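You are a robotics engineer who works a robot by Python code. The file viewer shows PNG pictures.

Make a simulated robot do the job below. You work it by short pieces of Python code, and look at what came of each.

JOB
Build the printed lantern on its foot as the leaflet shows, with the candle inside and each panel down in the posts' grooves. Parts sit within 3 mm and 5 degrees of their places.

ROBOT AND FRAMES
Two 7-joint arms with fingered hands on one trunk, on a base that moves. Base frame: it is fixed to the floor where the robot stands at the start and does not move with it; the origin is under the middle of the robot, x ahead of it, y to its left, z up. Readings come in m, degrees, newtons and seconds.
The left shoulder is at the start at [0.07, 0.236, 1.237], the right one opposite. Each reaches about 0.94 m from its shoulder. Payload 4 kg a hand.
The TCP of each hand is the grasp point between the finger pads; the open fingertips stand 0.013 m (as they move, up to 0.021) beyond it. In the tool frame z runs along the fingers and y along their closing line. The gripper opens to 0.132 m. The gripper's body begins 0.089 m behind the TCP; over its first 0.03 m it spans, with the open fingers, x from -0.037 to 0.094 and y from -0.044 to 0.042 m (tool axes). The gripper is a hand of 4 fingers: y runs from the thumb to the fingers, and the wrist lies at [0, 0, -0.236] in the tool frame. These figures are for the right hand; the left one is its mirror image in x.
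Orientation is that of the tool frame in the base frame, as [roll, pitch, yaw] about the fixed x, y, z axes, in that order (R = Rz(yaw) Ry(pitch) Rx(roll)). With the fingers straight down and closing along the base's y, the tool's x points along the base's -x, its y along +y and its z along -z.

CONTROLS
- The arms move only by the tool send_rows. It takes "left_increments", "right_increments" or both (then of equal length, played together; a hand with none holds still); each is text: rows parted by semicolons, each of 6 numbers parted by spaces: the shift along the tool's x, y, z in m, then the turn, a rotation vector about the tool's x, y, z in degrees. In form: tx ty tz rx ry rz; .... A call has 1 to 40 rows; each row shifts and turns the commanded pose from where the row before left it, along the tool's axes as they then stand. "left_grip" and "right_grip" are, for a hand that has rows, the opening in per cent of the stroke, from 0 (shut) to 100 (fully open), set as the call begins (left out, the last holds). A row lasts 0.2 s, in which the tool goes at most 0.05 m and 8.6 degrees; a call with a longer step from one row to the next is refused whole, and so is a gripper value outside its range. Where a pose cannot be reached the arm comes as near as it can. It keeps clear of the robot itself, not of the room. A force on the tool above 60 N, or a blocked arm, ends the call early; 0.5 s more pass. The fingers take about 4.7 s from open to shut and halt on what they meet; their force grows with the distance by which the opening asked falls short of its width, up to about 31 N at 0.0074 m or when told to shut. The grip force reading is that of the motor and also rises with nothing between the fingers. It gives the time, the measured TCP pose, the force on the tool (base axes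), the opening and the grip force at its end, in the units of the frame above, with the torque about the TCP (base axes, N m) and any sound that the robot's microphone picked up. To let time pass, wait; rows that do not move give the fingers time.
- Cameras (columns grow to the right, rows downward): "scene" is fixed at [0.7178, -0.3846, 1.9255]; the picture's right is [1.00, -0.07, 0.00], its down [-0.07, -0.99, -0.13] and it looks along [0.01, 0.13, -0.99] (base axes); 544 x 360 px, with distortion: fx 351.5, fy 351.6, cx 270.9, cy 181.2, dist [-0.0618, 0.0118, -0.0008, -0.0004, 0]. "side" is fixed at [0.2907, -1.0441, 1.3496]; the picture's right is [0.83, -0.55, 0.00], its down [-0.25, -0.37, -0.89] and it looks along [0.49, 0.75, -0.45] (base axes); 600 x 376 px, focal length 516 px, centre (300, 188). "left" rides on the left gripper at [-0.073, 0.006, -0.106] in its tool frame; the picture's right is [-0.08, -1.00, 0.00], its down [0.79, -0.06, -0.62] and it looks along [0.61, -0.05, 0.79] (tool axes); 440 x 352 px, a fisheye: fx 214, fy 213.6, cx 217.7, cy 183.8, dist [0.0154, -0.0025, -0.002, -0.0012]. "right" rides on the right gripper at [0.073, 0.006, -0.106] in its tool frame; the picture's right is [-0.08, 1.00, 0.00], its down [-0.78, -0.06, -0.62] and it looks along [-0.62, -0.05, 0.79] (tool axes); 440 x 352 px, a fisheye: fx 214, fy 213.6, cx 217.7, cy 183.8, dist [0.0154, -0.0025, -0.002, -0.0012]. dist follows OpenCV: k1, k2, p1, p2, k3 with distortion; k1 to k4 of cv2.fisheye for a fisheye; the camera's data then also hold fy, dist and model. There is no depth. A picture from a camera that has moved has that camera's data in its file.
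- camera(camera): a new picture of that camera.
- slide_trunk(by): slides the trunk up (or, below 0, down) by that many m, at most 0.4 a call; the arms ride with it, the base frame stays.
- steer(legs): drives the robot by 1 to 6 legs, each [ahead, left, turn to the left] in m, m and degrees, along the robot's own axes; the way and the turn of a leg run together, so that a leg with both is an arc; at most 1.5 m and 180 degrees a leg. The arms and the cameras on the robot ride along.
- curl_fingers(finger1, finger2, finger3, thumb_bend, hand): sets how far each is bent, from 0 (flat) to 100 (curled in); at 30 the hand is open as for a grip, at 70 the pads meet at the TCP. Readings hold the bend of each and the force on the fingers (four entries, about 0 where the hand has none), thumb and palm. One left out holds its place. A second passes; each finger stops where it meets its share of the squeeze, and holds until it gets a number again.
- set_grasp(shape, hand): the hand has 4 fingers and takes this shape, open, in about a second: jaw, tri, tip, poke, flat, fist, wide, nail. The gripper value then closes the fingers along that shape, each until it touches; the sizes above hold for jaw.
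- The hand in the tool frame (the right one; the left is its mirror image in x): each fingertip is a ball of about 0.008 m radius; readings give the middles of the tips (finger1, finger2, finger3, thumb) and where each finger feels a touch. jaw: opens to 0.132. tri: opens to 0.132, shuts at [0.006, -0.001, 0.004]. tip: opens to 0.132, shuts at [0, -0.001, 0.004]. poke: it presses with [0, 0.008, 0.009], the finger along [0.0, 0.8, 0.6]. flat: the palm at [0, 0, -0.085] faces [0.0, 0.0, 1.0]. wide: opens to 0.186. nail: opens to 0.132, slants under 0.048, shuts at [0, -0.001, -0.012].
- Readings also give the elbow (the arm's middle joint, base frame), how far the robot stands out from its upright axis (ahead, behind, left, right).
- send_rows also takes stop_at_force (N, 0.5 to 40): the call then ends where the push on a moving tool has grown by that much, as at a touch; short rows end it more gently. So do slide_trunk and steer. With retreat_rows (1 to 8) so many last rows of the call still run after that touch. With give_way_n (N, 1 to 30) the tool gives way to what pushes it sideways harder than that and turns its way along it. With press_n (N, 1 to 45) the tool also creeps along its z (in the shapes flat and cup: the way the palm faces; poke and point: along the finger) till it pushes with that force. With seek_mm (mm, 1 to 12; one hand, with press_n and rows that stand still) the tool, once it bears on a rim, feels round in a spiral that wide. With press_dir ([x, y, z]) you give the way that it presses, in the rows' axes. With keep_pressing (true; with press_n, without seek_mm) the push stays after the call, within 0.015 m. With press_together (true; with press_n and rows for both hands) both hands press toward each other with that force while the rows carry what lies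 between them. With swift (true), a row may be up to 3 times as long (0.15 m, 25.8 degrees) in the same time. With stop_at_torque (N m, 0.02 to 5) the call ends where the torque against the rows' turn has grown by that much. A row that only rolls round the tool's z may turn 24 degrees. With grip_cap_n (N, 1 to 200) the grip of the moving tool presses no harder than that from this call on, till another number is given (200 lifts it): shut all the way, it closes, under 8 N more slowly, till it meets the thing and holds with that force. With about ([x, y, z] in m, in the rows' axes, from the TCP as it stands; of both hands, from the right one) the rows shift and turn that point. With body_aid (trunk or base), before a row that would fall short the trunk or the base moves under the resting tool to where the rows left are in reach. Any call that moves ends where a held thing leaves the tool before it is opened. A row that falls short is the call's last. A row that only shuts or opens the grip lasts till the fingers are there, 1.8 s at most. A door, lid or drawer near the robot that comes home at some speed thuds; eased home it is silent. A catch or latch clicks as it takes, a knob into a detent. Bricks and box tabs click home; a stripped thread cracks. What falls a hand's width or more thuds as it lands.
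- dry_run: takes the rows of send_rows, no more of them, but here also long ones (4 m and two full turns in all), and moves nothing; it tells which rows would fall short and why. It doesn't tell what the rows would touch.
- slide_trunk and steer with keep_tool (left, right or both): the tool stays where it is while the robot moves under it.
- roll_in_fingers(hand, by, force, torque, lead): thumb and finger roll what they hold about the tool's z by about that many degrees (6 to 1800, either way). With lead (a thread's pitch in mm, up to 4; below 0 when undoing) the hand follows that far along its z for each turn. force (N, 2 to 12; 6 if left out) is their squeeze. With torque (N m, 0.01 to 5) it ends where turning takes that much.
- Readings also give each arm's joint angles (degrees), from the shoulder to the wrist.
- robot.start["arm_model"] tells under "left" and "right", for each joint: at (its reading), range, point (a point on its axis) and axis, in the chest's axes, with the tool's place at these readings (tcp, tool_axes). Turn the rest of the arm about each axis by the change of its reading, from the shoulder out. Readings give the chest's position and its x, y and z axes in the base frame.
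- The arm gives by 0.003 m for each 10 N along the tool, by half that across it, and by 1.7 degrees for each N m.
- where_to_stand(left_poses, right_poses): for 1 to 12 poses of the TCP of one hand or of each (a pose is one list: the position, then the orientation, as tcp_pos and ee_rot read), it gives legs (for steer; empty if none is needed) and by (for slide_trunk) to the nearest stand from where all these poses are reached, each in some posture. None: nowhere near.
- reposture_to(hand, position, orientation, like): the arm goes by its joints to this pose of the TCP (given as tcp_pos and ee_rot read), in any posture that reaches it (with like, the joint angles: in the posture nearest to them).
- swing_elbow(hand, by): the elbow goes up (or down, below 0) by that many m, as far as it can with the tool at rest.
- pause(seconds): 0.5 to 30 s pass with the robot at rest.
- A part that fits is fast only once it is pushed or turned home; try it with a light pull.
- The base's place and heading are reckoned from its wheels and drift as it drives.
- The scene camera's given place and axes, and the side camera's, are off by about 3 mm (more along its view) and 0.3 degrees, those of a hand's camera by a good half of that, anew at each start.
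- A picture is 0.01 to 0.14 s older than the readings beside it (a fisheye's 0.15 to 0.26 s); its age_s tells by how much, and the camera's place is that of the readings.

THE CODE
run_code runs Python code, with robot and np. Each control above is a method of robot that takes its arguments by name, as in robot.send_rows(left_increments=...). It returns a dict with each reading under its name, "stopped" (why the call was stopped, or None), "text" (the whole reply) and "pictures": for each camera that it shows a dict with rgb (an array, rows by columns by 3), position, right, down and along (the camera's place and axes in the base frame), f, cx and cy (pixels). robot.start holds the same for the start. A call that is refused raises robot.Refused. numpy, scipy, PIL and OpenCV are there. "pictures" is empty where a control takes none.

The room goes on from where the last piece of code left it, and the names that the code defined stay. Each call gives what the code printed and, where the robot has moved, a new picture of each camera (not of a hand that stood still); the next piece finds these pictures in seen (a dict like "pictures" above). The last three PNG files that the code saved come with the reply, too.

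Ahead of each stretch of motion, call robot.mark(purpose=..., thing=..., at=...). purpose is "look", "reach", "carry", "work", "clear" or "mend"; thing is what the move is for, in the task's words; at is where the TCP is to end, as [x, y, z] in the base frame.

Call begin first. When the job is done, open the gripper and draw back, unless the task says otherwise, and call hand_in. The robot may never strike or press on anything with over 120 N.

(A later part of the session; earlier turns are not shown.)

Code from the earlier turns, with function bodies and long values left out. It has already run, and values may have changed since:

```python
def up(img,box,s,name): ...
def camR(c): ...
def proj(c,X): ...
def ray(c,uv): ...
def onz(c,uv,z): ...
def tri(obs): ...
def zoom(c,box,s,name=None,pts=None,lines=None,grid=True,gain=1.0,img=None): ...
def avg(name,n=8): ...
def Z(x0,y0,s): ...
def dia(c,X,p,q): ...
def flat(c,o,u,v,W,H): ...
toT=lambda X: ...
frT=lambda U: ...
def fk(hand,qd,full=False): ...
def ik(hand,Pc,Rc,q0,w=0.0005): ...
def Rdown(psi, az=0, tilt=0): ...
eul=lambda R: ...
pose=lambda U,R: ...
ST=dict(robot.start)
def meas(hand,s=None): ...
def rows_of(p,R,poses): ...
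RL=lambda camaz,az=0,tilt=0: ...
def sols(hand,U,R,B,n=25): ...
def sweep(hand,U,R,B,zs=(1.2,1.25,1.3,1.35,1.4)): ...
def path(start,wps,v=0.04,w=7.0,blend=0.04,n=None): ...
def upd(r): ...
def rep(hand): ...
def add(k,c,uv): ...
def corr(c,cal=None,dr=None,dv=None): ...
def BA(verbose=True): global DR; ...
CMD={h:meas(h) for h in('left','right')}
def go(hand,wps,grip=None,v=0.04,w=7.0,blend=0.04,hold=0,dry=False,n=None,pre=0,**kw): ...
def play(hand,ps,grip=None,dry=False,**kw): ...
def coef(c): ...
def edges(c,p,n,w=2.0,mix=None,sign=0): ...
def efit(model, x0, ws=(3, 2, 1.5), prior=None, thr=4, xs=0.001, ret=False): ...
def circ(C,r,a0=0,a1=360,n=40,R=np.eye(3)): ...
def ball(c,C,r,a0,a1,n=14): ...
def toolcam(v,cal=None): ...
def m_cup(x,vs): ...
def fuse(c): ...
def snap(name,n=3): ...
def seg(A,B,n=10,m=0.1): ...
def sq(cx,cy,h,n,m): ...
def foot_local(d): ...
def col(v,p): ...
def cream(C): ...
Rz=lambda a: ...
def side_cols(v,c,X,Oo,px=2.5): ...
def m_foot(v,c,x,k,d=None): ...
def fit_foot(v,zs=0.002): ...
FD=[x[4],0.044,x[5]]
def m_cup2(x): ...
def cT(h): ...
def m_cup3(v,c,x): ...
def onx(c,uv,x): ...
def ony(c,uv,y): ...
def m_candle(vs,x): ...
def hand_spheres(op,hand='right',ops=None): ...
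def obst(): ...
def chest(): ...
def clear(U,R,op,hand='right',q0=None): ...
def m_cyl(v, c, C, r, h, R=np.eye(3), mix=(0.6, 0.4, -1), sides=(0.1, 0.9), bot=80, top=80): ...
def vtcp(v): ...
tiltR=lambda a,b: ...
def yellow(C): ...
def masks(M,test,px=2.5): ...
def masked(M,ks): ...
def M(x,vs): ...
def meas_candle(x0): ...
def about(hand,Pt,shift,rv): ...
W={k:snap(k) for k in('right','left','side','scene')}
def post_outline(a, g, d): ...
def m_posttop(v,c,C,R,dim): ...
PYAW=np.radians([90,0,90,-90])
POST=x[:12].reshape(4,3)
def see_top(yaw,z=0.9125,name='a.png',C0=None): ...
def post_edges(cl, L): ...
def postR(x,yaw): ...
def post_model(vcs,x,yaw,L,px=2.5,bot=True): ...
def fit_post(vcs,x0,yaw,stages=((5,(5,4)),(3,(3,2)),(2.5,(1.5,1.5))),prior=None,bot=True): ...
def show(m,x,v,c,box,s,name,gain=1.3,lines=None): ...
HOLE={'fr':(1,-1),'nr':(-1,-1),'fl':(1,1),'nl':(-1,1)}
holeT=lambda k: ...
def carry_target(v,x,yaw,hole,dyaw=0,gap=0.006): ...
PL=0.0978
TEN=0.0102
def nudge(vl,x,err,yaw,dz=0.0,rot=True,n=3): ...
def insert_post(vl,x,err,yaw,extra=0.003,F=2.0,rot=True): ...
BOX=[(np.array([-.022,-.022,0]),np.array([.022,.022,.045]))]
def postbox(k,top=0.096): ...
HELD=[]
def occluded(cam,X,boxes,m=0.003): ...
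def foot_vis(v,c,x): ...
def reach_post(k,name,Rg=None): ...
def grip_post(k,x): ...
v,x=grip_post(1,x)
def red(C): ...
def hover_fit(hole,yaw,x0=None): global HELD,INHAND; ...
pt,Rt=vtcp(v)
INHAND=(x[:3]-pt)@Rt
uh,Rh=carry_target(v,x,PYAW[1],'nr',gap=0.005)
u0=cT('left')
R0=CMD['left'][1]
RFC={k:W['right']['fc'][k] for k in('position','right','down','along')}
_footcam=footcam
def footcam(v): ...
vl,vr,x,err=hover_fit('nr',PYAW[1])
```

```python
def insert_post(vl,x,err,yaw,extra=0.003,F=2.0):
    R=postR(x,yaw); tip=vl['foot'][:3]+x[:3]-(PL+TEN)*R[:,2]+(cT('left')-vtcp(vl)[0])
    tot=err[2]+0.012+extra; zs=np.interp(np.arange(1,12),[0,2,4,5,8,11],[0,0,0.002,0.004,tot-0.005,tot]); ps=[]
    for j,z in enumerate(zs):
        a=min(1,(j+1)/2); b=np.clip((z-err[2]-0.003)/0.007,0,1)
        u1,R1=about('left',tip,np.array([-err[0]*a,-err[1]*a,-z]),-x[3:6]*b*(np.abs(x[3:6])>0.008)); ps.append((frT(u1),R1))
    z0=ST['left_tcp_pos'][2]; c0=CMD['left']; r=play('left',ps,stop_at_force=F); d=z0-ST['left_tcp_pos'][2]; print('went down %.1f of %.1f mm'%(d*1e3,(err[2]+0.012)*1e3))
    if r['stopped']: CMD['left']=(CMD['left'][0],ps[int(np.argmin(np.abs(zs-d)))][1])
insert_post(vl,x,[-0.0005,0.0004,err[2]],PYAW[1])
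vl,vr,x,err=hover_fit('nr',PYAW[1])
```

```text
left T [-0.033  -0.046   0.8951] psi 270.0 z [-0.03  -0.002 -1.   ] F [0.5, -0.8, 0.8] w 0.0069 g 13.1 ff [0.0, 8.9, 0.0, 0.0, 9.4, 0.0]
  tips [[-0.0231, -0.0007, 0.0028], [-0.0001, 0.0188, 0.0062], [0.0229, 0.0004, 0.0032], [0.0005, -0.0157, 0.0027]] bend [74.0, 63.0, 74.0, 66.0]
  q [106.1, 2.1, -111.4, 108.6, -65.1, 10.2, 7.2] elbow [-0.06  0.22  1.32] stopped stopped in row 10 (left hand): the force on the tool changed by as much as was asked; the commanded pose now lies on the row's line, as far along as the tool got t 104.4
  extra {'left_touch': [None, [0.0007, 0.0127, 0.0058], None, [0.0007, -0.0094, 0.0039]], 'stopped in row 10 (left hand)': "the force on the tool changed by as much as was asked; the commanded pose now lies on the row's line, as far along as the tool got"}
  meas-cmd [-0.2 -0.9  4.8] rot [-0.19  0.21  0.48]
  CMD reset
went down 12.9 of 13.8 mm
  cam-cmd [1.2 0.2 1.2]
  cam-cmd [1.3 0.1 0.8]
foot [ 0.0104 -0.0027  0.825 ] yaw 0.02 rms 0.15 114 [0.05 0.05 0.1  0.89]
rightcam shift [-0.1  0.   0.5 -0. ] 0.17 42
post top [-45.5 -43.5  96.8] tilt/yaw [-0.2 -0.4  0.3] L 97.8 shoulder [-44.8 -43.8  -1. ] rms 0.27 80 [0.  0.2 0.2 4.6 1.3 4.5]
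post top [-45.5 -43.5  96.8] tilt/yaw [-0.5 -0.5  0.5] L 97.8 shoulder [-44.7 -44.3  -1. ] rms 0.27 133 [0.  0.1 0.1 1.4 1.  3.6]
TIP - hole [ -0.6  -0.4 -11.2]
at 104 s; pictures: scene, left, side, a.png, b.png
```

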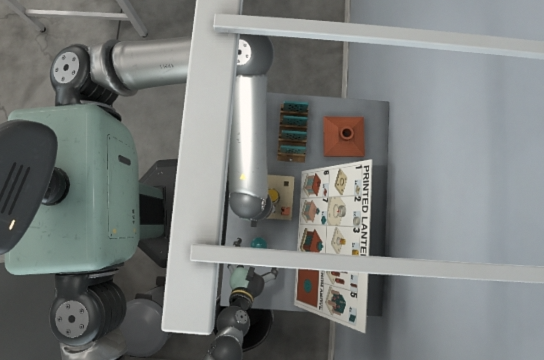

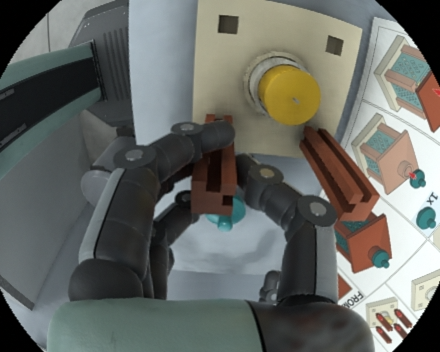

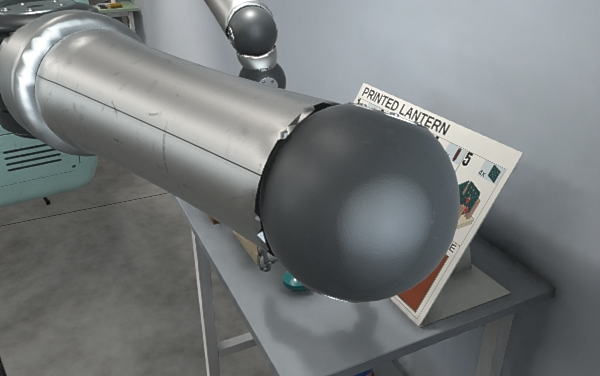

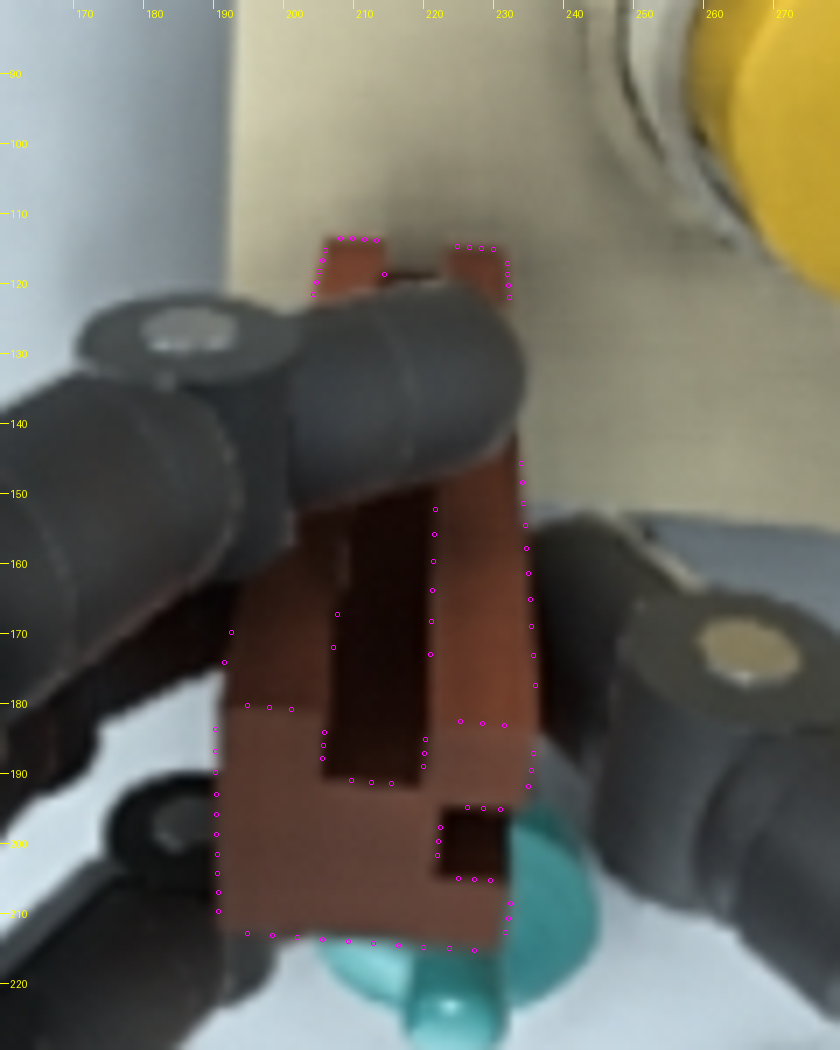

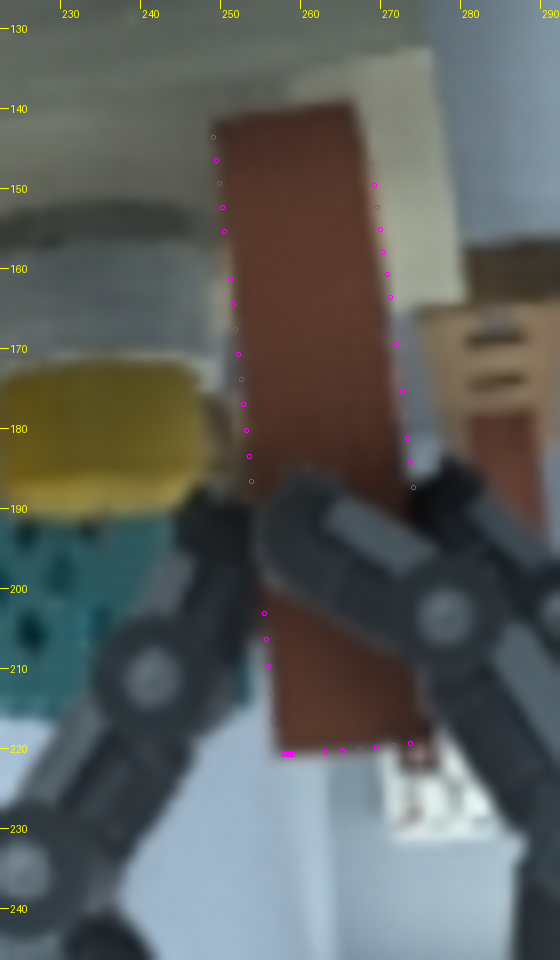

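```python
BOX.append(postbox('nr'))
POST[2:,1]-=0.0008
v,x=reach_post(2,'third post')
pt,Rt=vtcp(v); e=(x[:3]-pt)@Rt
assert abs(e[0])<0.002 and abs(e[1]-0.003)<0.0025
v,x=grip_post(2,x)
```

```text
left T [-0.0331 -0.046   0.8952] psi 270.0 z [-0.03  -0.002 -1.   ] F [-0.7, 0.1, -0.6] w 0.0439 g 0.2 ff [0.0, 0.1, 0.1, 0.0, 0.2, 0.0]
  tips [[-0.0232, 0.0305, 0.0046], [0.0004, 0.0306, 0.0041], [0.0234, 0.0294, 0.0058], [0.0002, -0.0323, 0.0041]] bend [57.0, 56.0, 57.0, 57.0]
  q [106.1, 2.1, -111.4, 108.6, -65.1, 10.2, 7.2] elbow [-0.06  0.22  1.32] stopped None t 106.1
  extra {'left_mean force': [0.22, 0.14, 0.34], 'right_mean force': [-0.13, 0.06, 0.0]}
  meas-cmd [-0.1 -0.   0.1] rot [-0.19  0.21  0.48]
left T [-0.0614  0.2383  0.8874] psi 269.9 z [-0.    -0.002 -1.   ] F [-0.1, -0.3, -0.3] w 0.0437 g 0.1 ff [0.1, 0.0, 0.0, 0.0, 0.1, 0.1]
  tips [[-0.0232, 0.0305, 0.0046], [0.0004, 0.0298, 0.0051], [0.0234, 0.0294, 0.0058], [0.0002, -0.0323, 0.0041]] bend [57.0, 57.0, 57.0, 57.0]
  q [111.1, 49.6, -123.9, 128.1, -67.9, 0.1, -23.7] elbow [-0.2   0.47  1.31] stopped None t 110.0
  meas-cmd [-1.5  1.2 -0.1] rot [-0.1  0.   0.2]
  cam-cmd [-0.9  1.9 -0.1]
post top [-65.1 237.9 911.7] tilt/yaw [-0.1  0.2  0.4] L 97.8 shoulder [-65.4 237.6 813.9] rms 0.24 124 [0.  0.2 0.2 2.9 1.3 4.8]
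in tool [  0.7   4.  -24.2]
left T [-0.0616  0.2371  0.8879] psi 269.9 z [-0.002 -0.002 -1.   ] F [-0.9, 0.2, 0.0] w 0.0094 g 12.9 ff [0.0, 7.7, 0.1, 0.0, 6.9, 0.0]
  tips [[-0.0235, 0.0011, 0.0028], [0.0, 0.0197, 0.0063], [0.0226, 0.0011, 0.0024], [0.0002, -0.0144, 0.0019]] bend [73.0, 63.0, 73.0, 66.0]
  q [111.1, 49.5, -123.8, 128.1, -67.9, 0.2, -23.6] elbow [-0.19  0.46  1.31] stopped None t 112.5
  extra {'left_mean force': [-0.24, 0.0, 0.13], 'left_touch': [None, [0.0, 0.0163, 0.006], None, [0.0004, -0.0066, 0.0035]], 'right_mean force': [-0.02, -0.04, -0.11]}
  meas-cmd [-1.7  0.1  0.4] rot [-0.1  0.1  0.2]
  cam-cmd [ 0.2  0.7 -0.3]
post top [-65.1 236.7 912.9] tilt/yaw [ 0.9 -0.4 -0.1] L 97.8 shoulder [-64.4 238.2 815.1] rms 0.21 76 [0.  0.2 0.2 6.6 2.5 4.6]
in tool [  0.7   4.4 -25.3]
at 113 s; pictures: scene, left, side, a.png
```

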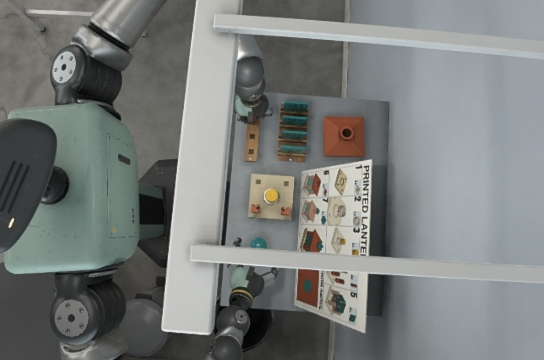

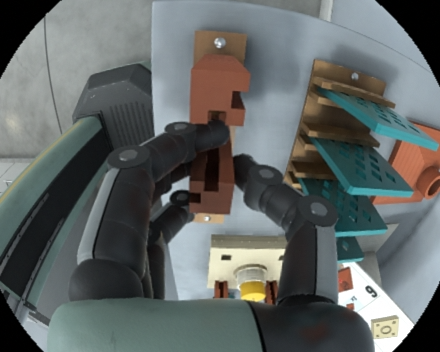

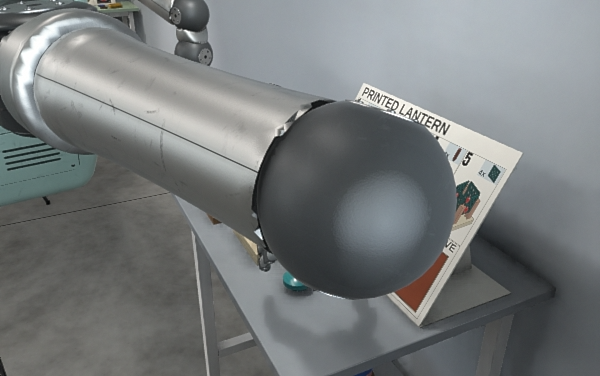

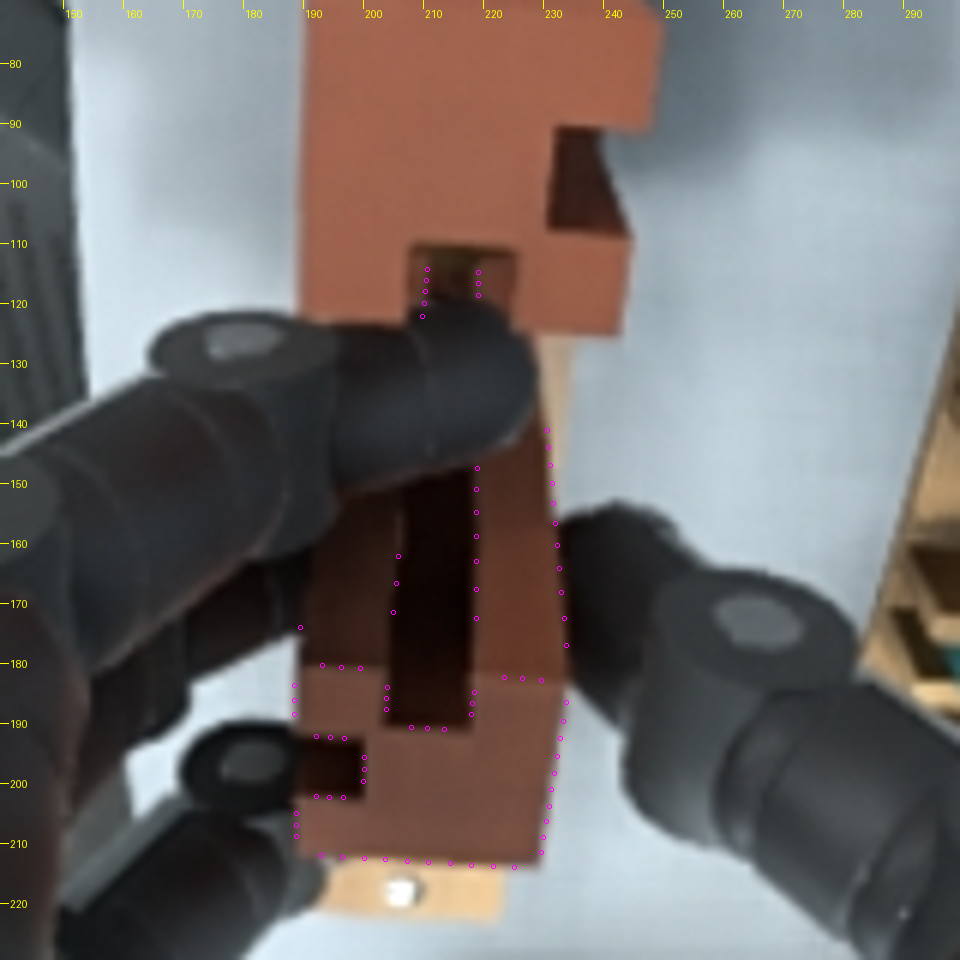

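```python
x[4]=np.radians(-1.5); x[3]=0
pt,Rt=vtcp(v); INHAND=(x[:3]-pt)@Rt
robot.mark(purpose='carry',thing='third post',at=[float(t) for t in frT(holeT('fl')+[0,0,0.07])])
uh,Rh=carry_target(v,x,PYAW[2],'fl',dyaw=np.pi/2,gap=0.004); u0=cT('left'); R0=CMD['left'][1]; print(uh)
r=go('left',[(u0+[0,0,0.058],R0),([-0.045,0.11,0.947],RL(140)),([0.035,0.07,0.946],Rh),([uh[0],uh[1],0.942],Rh),(uh,Rh)],v=0.024,w=8,blend=0.025)
vl,vr,x,err=hover_fit('fl',np.pi)
```

```text
[0.05382417 0.04603111 0.91155559]
left T [0.0531 0.0472 0.912 ] psi 359.9 z [ 0.009 -0.024 -1.   ] F [-0.9, -0.4, -0.4] w 0.0068 g 13.2 ff [0.1, 9.4, 0.0, 0.0, 9.0, 0.1]
  tips [[-0.0236, -0.0015, 0.0033], [-0.0003, 0.0181, 0.0061], [0.0227, -0.0013, 0.0035], [0.0002, -0.0157, 0.0026]] bend [74.0, 64.0, 74.0, 66.0]
  q [106.6, 15.4, -113.4, 102.1, -66.6, 11.4, 77.7] elbow [-0.08  0.29  1.32] stopped None t 117.4
  extra {'left_touch': [None, [-0.0001, 0.0139, 0.0068], None, [-0.0002, -0.0073, 0.0031]]}
  meas-cmd [-0.7  1.2  0.4] rot [ 0.1  -0.49  0.14]
  cam-cmd [-0.5  2.2  0.5]
  cam-cmd [ 1.9 -0.5 -0.6]
foot [ 0.0096 -0.0023  0.8246] yaw -0.09 rms 0.17 71 [0.07 0.05 0.15 1.15]
rightcam shift [-0.2  0.1  0.8  0.1] 0.18 51
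post top [ 44.2  46.8 113.2] tilt/yaw [-0.3  0.5  0.8] L 97.8 shoulder [43.3 46.3 15.4] rms 0.26 85 [0.2 0.  0.2 1.3 5.1 5.1]
post top [ 44.3  46.8 113.1] tilt/yaw [-0.3  0.3  0.7] L 97.8 shoulder [43.8 46.2 15.3] rms 0.22 142 [0.2 0.  0.2 1.2 1.8 4.6]
TIP - hole [-0.2  2.2  5.1]
at 117 s; pictures: scene, left, side, a.png, b.png
```

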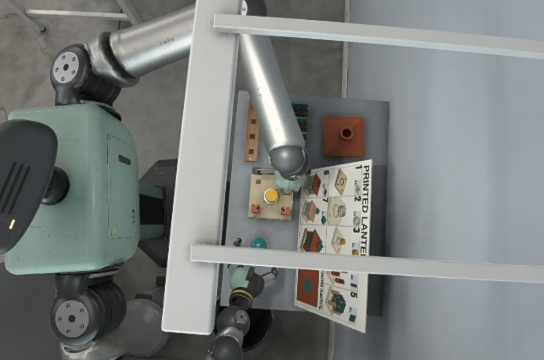

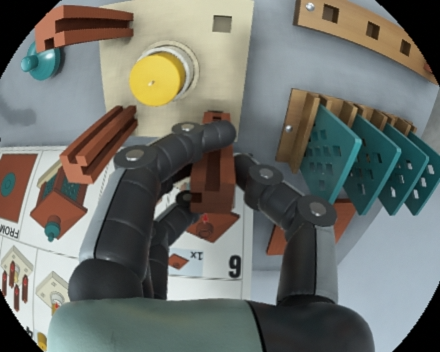

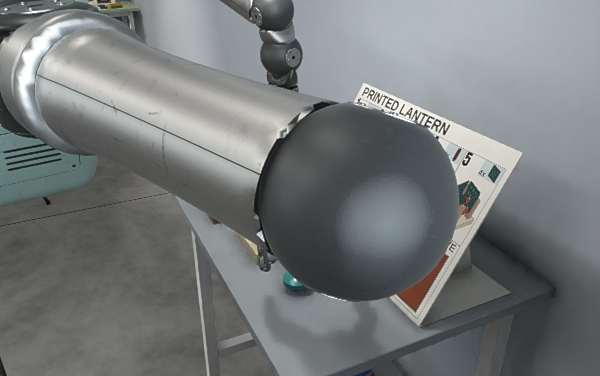

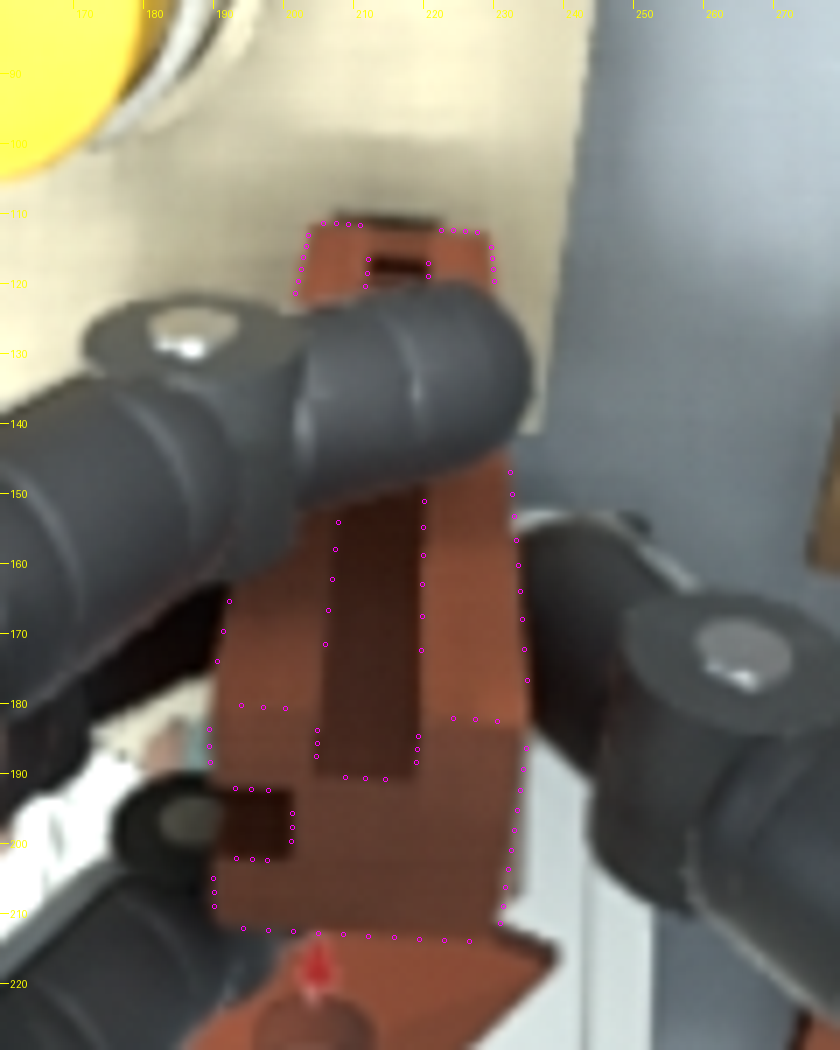

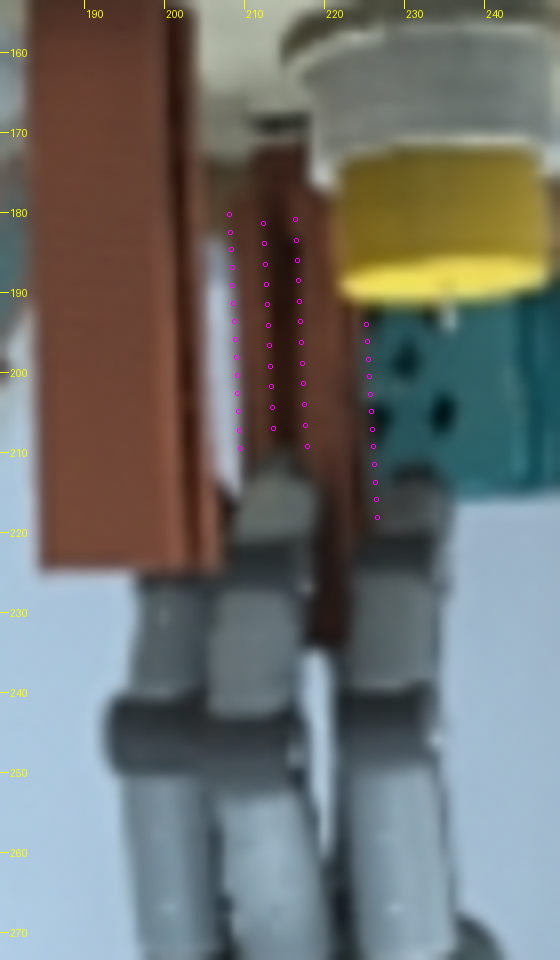

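```python
nudge(vl,x,err,np.pi,-(err[2]-0.002),n=3,rot=False)
vl,vr,x,err=hover_fit('fl',np.pi)
if np.abs(err[:2]).max()<0.0015:
    insert_post(vl,x,err*[0.8,0.8,1],np.pi); vl,vr,x,err=hover_fit('fl',np.pi)
```

```text
left T [0.053  0.0461 0.909 ] psi 359.9 z [ 0.009 -0.024 -1.   ] F [0.1, -0.2, 0.0] w 0.0068 g 13.4 ff [0.1, 9.6, 0.0, 0.0, 8.9, 0.0]
  tips [[-0.0236, -0.0015, 0.0033], [-0.0003, 0.0181, 0.0061], [0.0227, -0.0013, 0.0035], [0.0002, -0.0157, 0.0026]] bend [74.0, 64.0, 74.0, 66.0]
  q [106.2, 15.1, -113.5, 101.9, -66.5, 11.0, 77.9] elbow [-0.08  0.29  1.32] stopped None t 118.2
  extra {'left_touch': [None, [-0.0005, 0.0141, 0.0061], None, [0.0001, -0.0086, 0.0036]]}
  meas-cmd [-1.   2.3  0.6] rot [ 0.1  -0.49  0.14]
  cam-cmd [-1.3  2.3 -0.9]
  cam-cmd [ 1.9 -0.4 -0.6]
foot [ 0.0096 -0.0032  0.8236] yaw -0.12 rms 0.16 73 [0.07 0.05 0.15 1.07]
rightcam shift [-0.2  0.1  0.9  0. ] 0.18 51
post top [ 43.7  46.1 110.4] tilt/yaw [-0.3  0.5  0.9] L 97.8 shoulder [42.9 45.6 12.7] rms 0.26 84 [0.2 0.  0.2 1.3 4.7 5.3]
post top [ 43.8  46.1 110.4] tilt/yaw [-0.3  0.2  0.8] L 97.8 shoulder [43.4 45.5 12.6] rms 0.28 140 [0.2 0.  0.2 1.2 1.8 4.8]
TIP - hole [-0.7  1.5  2.4]
left T [0.0538 0.0441 0.8962] psi 359.4 z [-0.    -0.024 -1.   ] F [0.8, -0.8, 1.9] w 0.0069 g 13.0 ff [0.0, 9.9, 0.0, 0.0, 9.3, 0.0]
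  tips [[-0.0236, -0.0015, 0.0033], [-0.0003, 0.0181, 0.0061], [0.0227, -0.0013, 0.0035], [0.0002, -0.0157, 0.0026]] bend [74.0, 64.0, 74.0, 66.0]
  q [104.7, 14.4, -114.2, 100.4, -65.9, 10.6, 76.5] elbow [-0.07  0.29  1.31] stopped stopped in row 10 (left hand): the force on the tool changed by as much as was asked; the commanded pose now lies on the row's line, as far along as the tool got t 120.8
  extra {'left_touch': [None, [-0.0005, 0.0142, 0.0061], None, [0.0001, -0.0078, 0.0034]], 'stopped in row 10 (left hand)': "the force on the tool changed by as much as was asked; the commanded pose now lies on the row's line, as far along as the tool got"}
  meas-cmd [-0.9  1.5  5.2] rot [0.1  0.01 0.47]
  CMD reset
went down 12.8 of 14.4 mm
  cam-cmd [ 1.4 -0.6 -1.4]
  cam-cmd [ 1.9 -0.5 -0.7]
foot [ 0.0105 -0.0031  0.8246] yaw -0.05 rms 0.23 68 [0.09 0.05 0.14 1.21]
rightcam shift [-0.2  0.2  0.9  0.1] 0.17 52
post top [43.8 43.8 96.7] tilt/yaw [-0.2  0.3  0. ] L 97.8 shoulder [43.4 43.4 -1.1] rms 0.27 81 [0.2 0.  0.2 1.4 5.1 4.8]
post top [43.8 43.8 96.9] tilt/yaw [-0.2 -0.2 -0.2] L 97.8 shoulder [44.  43.4 -0.9] rms 0.29 130 [0.2 0.  0.2 1.2 1.7 4.3]
TIP - hole [  0.1  -0.7 -11.1]
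at 121 s; pictures: scene, left, side, a.png, b.png
```

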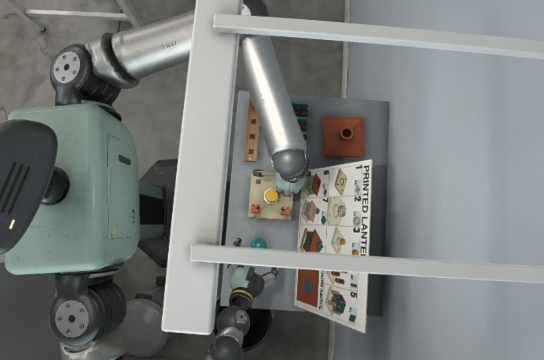

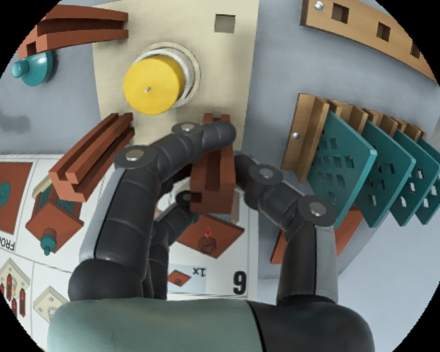

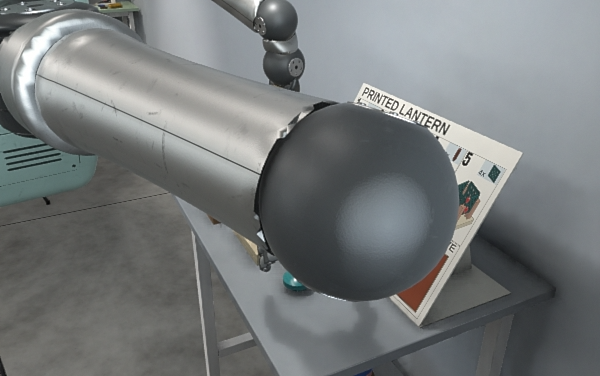

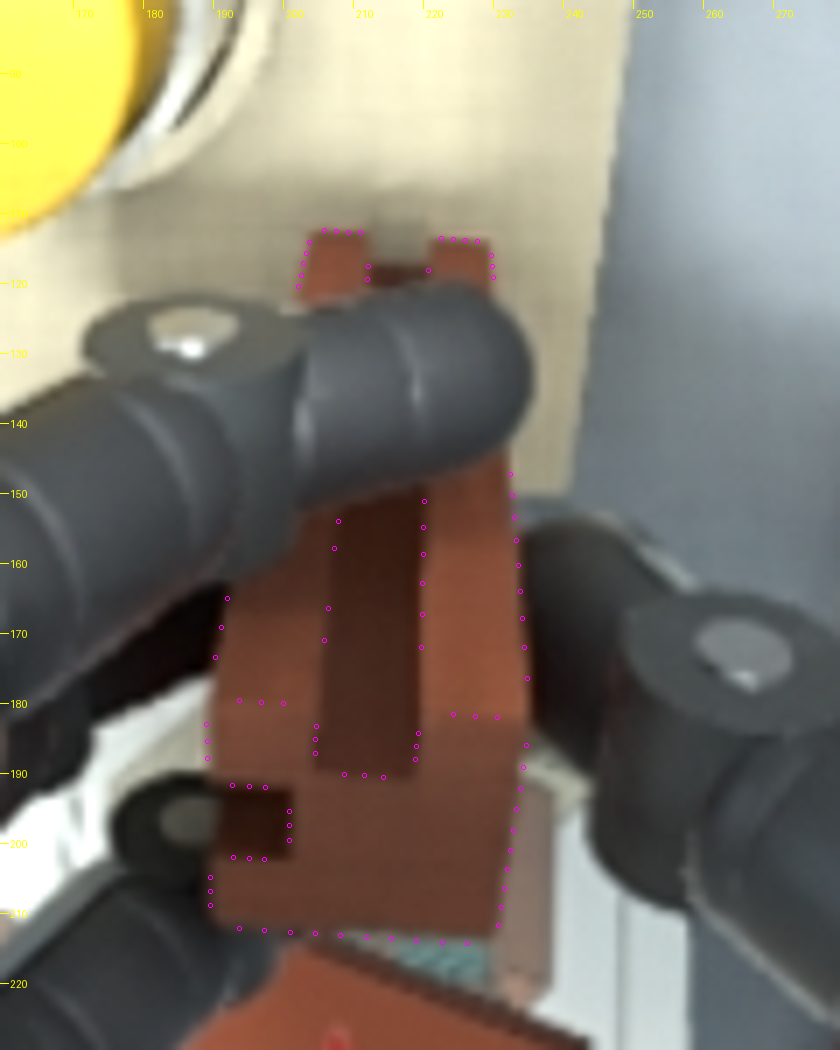

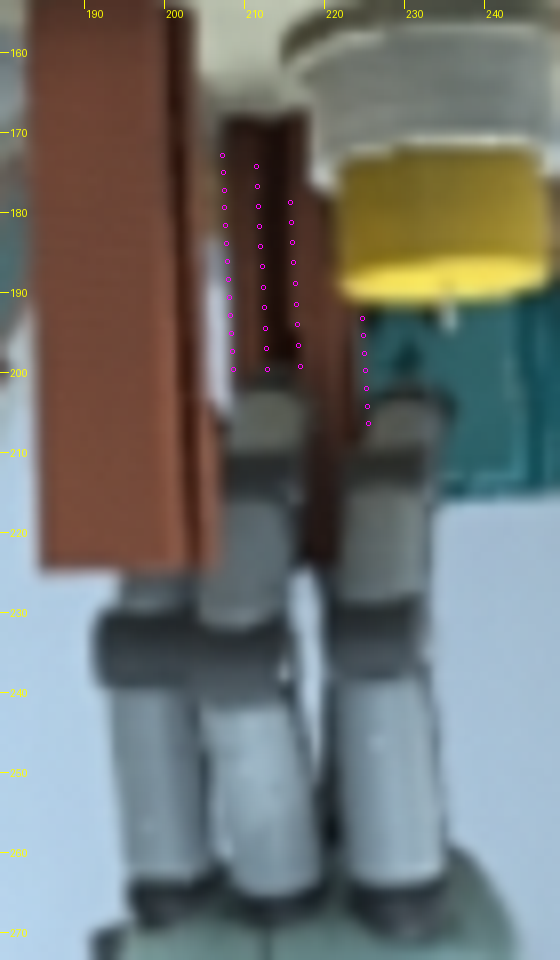

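```python
BOX.append(postbox('fl')); vPan=vl
v,x=reach_post(3,'fourth post')
pt,Rt=vtcp(v); e=(x[:3]-pt)@Rt
assert abs(e[0])<0.002 and abs(e[1]-0.003)<0.0025
v,x=grip_post(3,x)
assert ST['left_finger forces'][1]>4 and abs(x[4])<0.05
x[4]=np.radians(-1.8); x[3]=0
pt,Rt=vtcp(v); INHAND=(x[:3]-pt)@Rt
robot.mark(purpose='carry',thing='fourth post',at=[float(t) for t in frT(holeT('nl')+[0,0,0.07])])
uh,Rh=carry_target(v,x,PYAW[3],'nl',gap=0.003); uh[1]-=0.0015; u0=cT('left'); R0=CMD['left'][1]; print(uh)
r=go('left',[(u0+[0,0,0.056],R0),([uh[0]-0.002,uh[1]+0.004,0.941],Rh),(uh,Rh)],v=0.026,blend=0.025)
vl,vr,x,err=hover_fit('nl',PYAW[3])
```

```text
left T [0.0538 0.0442 0.8962] psi 359.4 z [-0.    -0.024 -1.   ] F [-0.9, -0.2, 0.5] w 0.0441 g 0.1 ff [0.0, 0.1, 0.0, 0.1, 0.1, 0.0]
  tips [[-0.023, 0.0286, 0.0051], [0.0004, 0.031, 0.0051], [0.0227, 0.0287, 0.0054], [0.0, -0.0317, 0.0044]] bend [57.0, 56.0, 57.0, 57.0]
  q [104.7, 14.4, -114.2, 100.4, -65.9, 10.6, 76.5] elbow [-0.07  0.29  1.31] stopped None t 122.5
  extra {'left_mean force': [-0.15, 0.16, 0.17], 'right_mean force': [-0.01, 0.04, 0.03]}
  meas-cmd [-0.   0.1  0. ] rot [0.1  0.01 0.47]
left T [-0.0605  0.287   0.8865] psi 269.9 z [ 0.007 -0.002 -1.   ] F [-0.1, 0.0, 0.0] w 0.0436 g 0.1 ff [0.1, 0.0, 0.0, 0.0, 0.0, 0.1]
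  tips [[-0.0236, 0.0302, 0.0052], [0.0001, 0.0311, 0.0046], [0.0231, 0.0299, 0.0052], [0.0, -0.0317, 0.0044]] bend [57.0, 57.0, 57.0, 57.0]
  q [114.0, 56.5, -128.1, 125.9, -67.8, 0.2, -33.1] elbow [-0.23  0.49  1.31] stopped None t 127.6
  meas-cmd [-0.4  0.3 -1. ] rot [-0.1 -0.4  0.2]
  cam-cmd [ 0.3 -0.6 -2.1]
post top [-64.5 286.4 911.3] tilt/yaw [-0.  -0.  -0.2] L 97.8 shoulder [-64.5 286.4 813.5] rms 0.20 92 [0.  0.2 0.2 1.8 1.  4. ]
in tool [  0.1   4.5 -25.3]
left T [-0.061   0.2871  0.8861] psi 269.9 z [ 0.005 -0.002 -1.   ] F [-0.6, -0.2, 0.0] w 0.011 g 13.2 ff [0.0, 6.9, 0.0, 0.1, 6.1, 0.0]
  tips [[-0.0239, 0.0007, 0.0024], [0.0004, 0.0209, 0.0061], [0.023, 0.0011, 0.0026], [-0.0003, -0.013, 0.0019]] bend [73.0, 62.0, 73.0, 66.0]
  q [114.0, 56.4, -128.1, 125.9, -67.8, 0.2, -33.0] elbow [-0.23  0.49  1.31] stopped None t 130.1
  extra {'left_mean force': [-0.3, 0.01, 0.13], 'left_touch': [None, [-0.0003, 0.0157, 0.0057], None, [0.002, -0.0055, 0.0024]], 'right_mean force': [-0.07, -0.15, -0.01]}
  meas-cmd [-0.9  0.3 -1.4] rot [-0.1 -0.3  0.2]
  cam-cmd [-0.  -0.6 -2.4]
post top [-65.8 288.5 913.7] tilt/yaw [-0.9 -0.9 -1.8] L 97.8 shoulder [-64.2 287.  815.9] rms 0.30 70 [0.  0.2 0.2 4.9 1.6 4.9]
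in tool [ -1.9   5.4 -28. ]
[-0.02915991  0.03935379  0.9087252 ]
left T [-0.0288  0.0399  0.9087] psi 271.5 z [-0.026 -0.006 -1.   ] F [-0.4, -1.0, -1.2] w 0.005 g 12.9 ff [0.1, 8.4, 0.1, 0.0, 8.1, 0.0]
  tips [[-0.024, -0.0012, 0.0028], [0.0003, 0.0203, 0.0065], [0.0231, -0.0021, 0.0018], [0.0006, -0.0143, 0.0029]] bend [74.0, 62.0, 74.0, 67.0]
  q [108.4, 16.0, -113.3, 117.0, -65.7, 9.2, 2.5] elbow [-0.08  0.3   1.33] stopped None t 134.2
  extra {'left_touch': [None, [-0.0002, 0.0157, 0.0059], None, [0.0021, -0.0074, 0.0032]]}
  meas-cmd [ 0.4  0.5 -0. ] rot [-0.28 -0.31  0.03]
  cam-cmd [ 0.4 -0.1 -0.1]
  cam-cmd [ 1.9 -0.5 -0.6]
foot [ 1.010e-02 -8.000e-04  8.246e-01] yaw 0.04 rms 0.13 24 [0.14 0.13 0.33 2.16]
rightcam shift [-0.2  0.1  0.9 -0.1] 0.16 50
post top [-42.3  42.5 110.9] tilt/yaw [-1.6  1.1 -2.2] L 97.8 shoulder [-44.3  39.7  13.1] rms 0.27 60 [0.  0.2 0.2 5.5 1.5 5.3]
post top [-42.3  42.  110.3] tilt/yaw [-1.3  1.  -2.2] L 97.8 shoulder [-44.   39.8  12.5] rms 0.39 96 [0.  0.2 0.2 1.8 1.7 5.4]
TIP - hole [-0.2 -4.4  2.3]
at 134 s; pictures: scene, left, side, a.png, b.png
```

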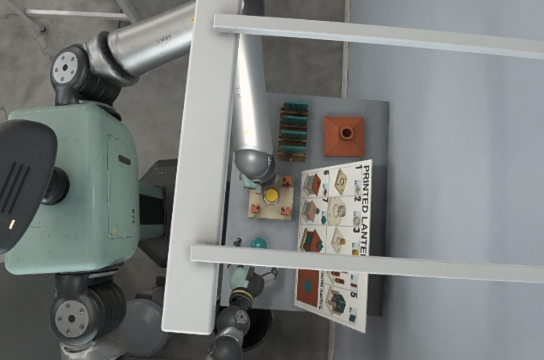

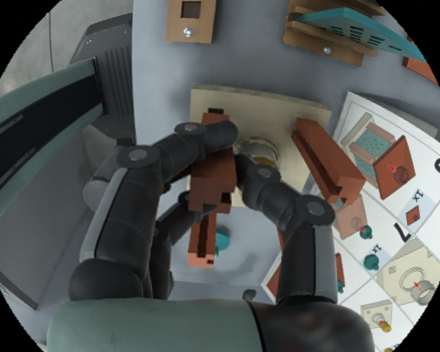

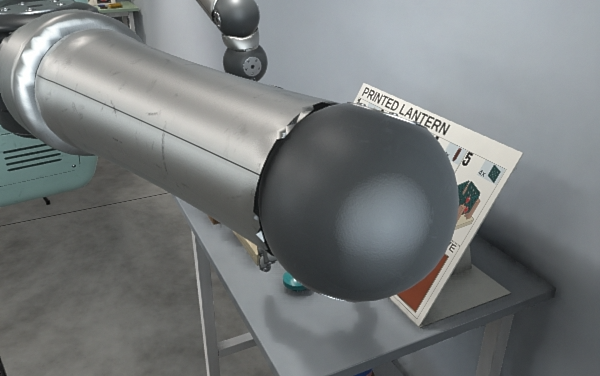

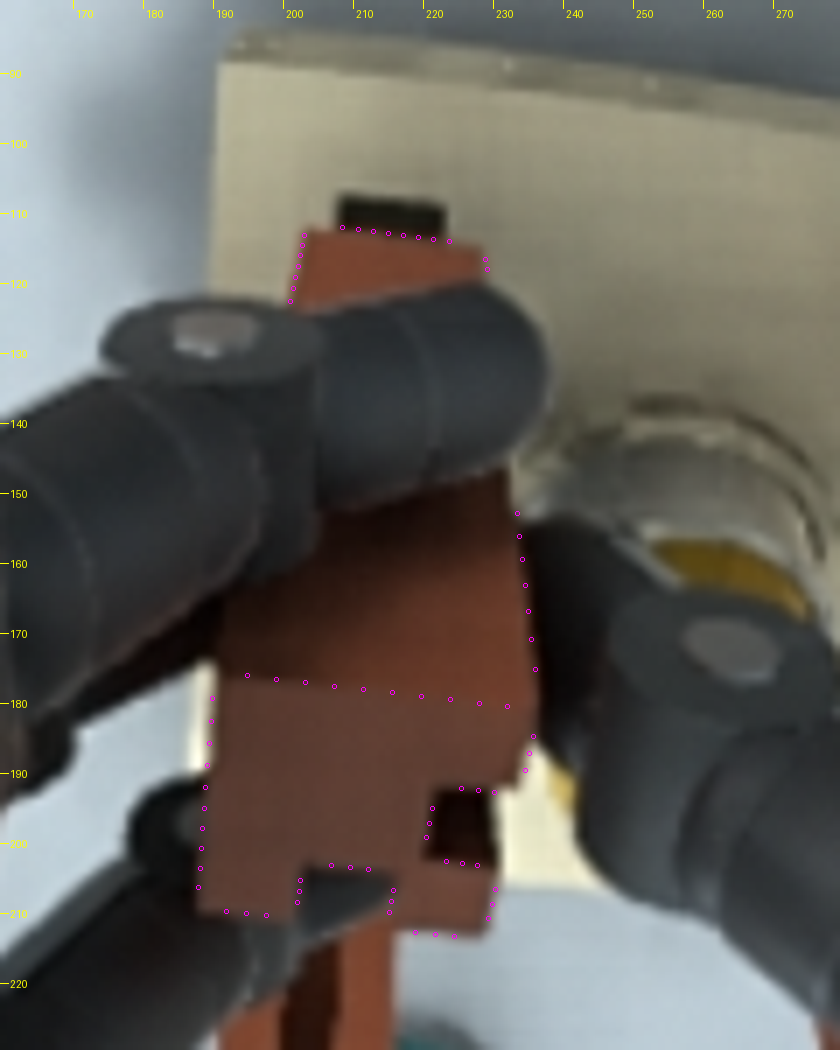

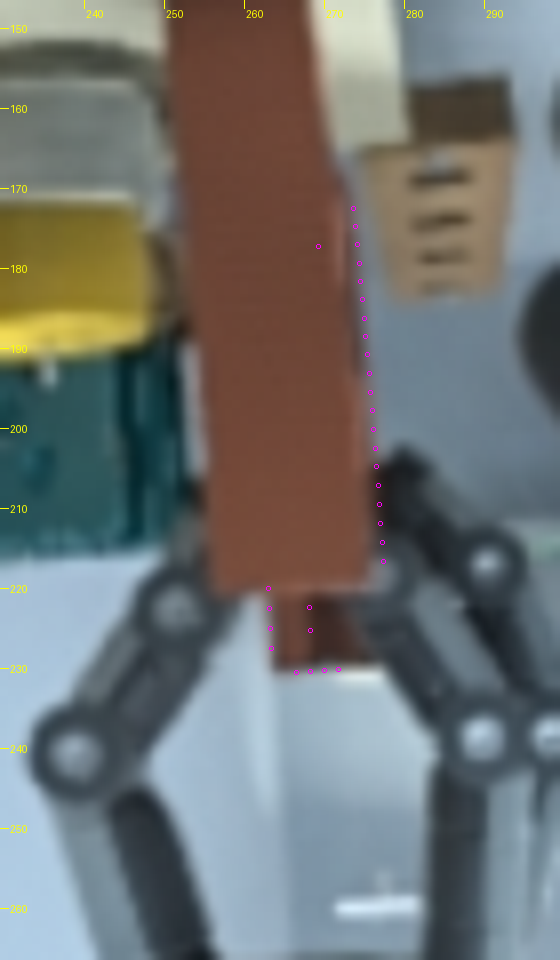

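```python
def foot_vis(v,c,x):
    X,T,Oo=foot_local(FD); R=Rz(x[3]); ci,co=side_cols(v,c,X@R.T+x[:3],Oo@R.T,2.5)
    return cream(ci)&(~cream(co)|(co.sum(1)<0.9*ci.sum(1)))&~red(co)&~occluded(R.T@(c['position']-x[:3]),X,BOX+HELD,0.002)
nudge(vl,x,err,PYAW[3],0.0002,n=4)
vl,vr,x,err=hover_fit('nl',PYAW[3])
zoom(vl['fc'],(170,70,350,220),7,'c.png',pts=m_foot(vl,None,np.zeros(4),vl['fk'])[0][2],lines=[np.array([[-1,-1,0],[1,-1,0],[1,1,0],[-1,1,0],[-1,-1,0]])*FD[2]+[-0.044,0.044,0]])
```

```text
left T [-0.0287  0.0423  0.9094] psi 273.7 z [-0.012  0.018 -1.   ] F [0.5, -0.1, -1.1] w 0.005 g 13.4 ff [0.0, 8.9, 0.0, 0.1, 8.6, 0.0]
  tips [[-0.024, -0.0012, 0.0028], [0.0003, 0.0203, 0.0065], [0.0231, -0.0021, 0.0018], [0.0006, -0.0143, 0.0029]] bend [74.0, 63.0, 74.0, 67.0]
  q [108.6, 15.3, -113.3, 117.5, -66.8, 8.3, 5.6] elbow [-0.08  0.3   1.33] stopped None t 135.2
  extra {'left_touch': [None, [0.0003, 0.0135, 0.0061], None, [0.0016, -0.0063, 0.003]]}
  meas-cmd [1.7 0.2 0.4] rot [-0.15 -0.14  0.  ]
  cam-cmd [ 0.8  0.1 -0.5]
  cam-cmd [ 1.8 -0.5 -0.6]
foot [ 0.0106 -0.0009  0.8255] yaw 0.34 rms 0.13 32 [0.15 0.11 0.31 1.92]
rightcam shift [-0.2  0.1  0.8 -0. ] 0.18 53
post top [-43.6  44.7 110.2] tilt/yaw [ 0.1  0.3 -0.3] L 97.8 shoulder [-44.   44.8  12.4] rms 0.23 62 [0.  0.2 0.2 5.  1.4 5.3]
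post top [-43.5  44.4 109.9] tilt/yaw [-0.2  0.1 -0.4] L 97.8 shoulder [-43.7  44.1  12.1] rms 0.33 93 [0.  0.2 0.2 1.5 1.6 5.3]
TIP - hole [0.2 0.  1.9]
at 135 s; pictures: scene, left, side, a.png, b.png, c.png
```

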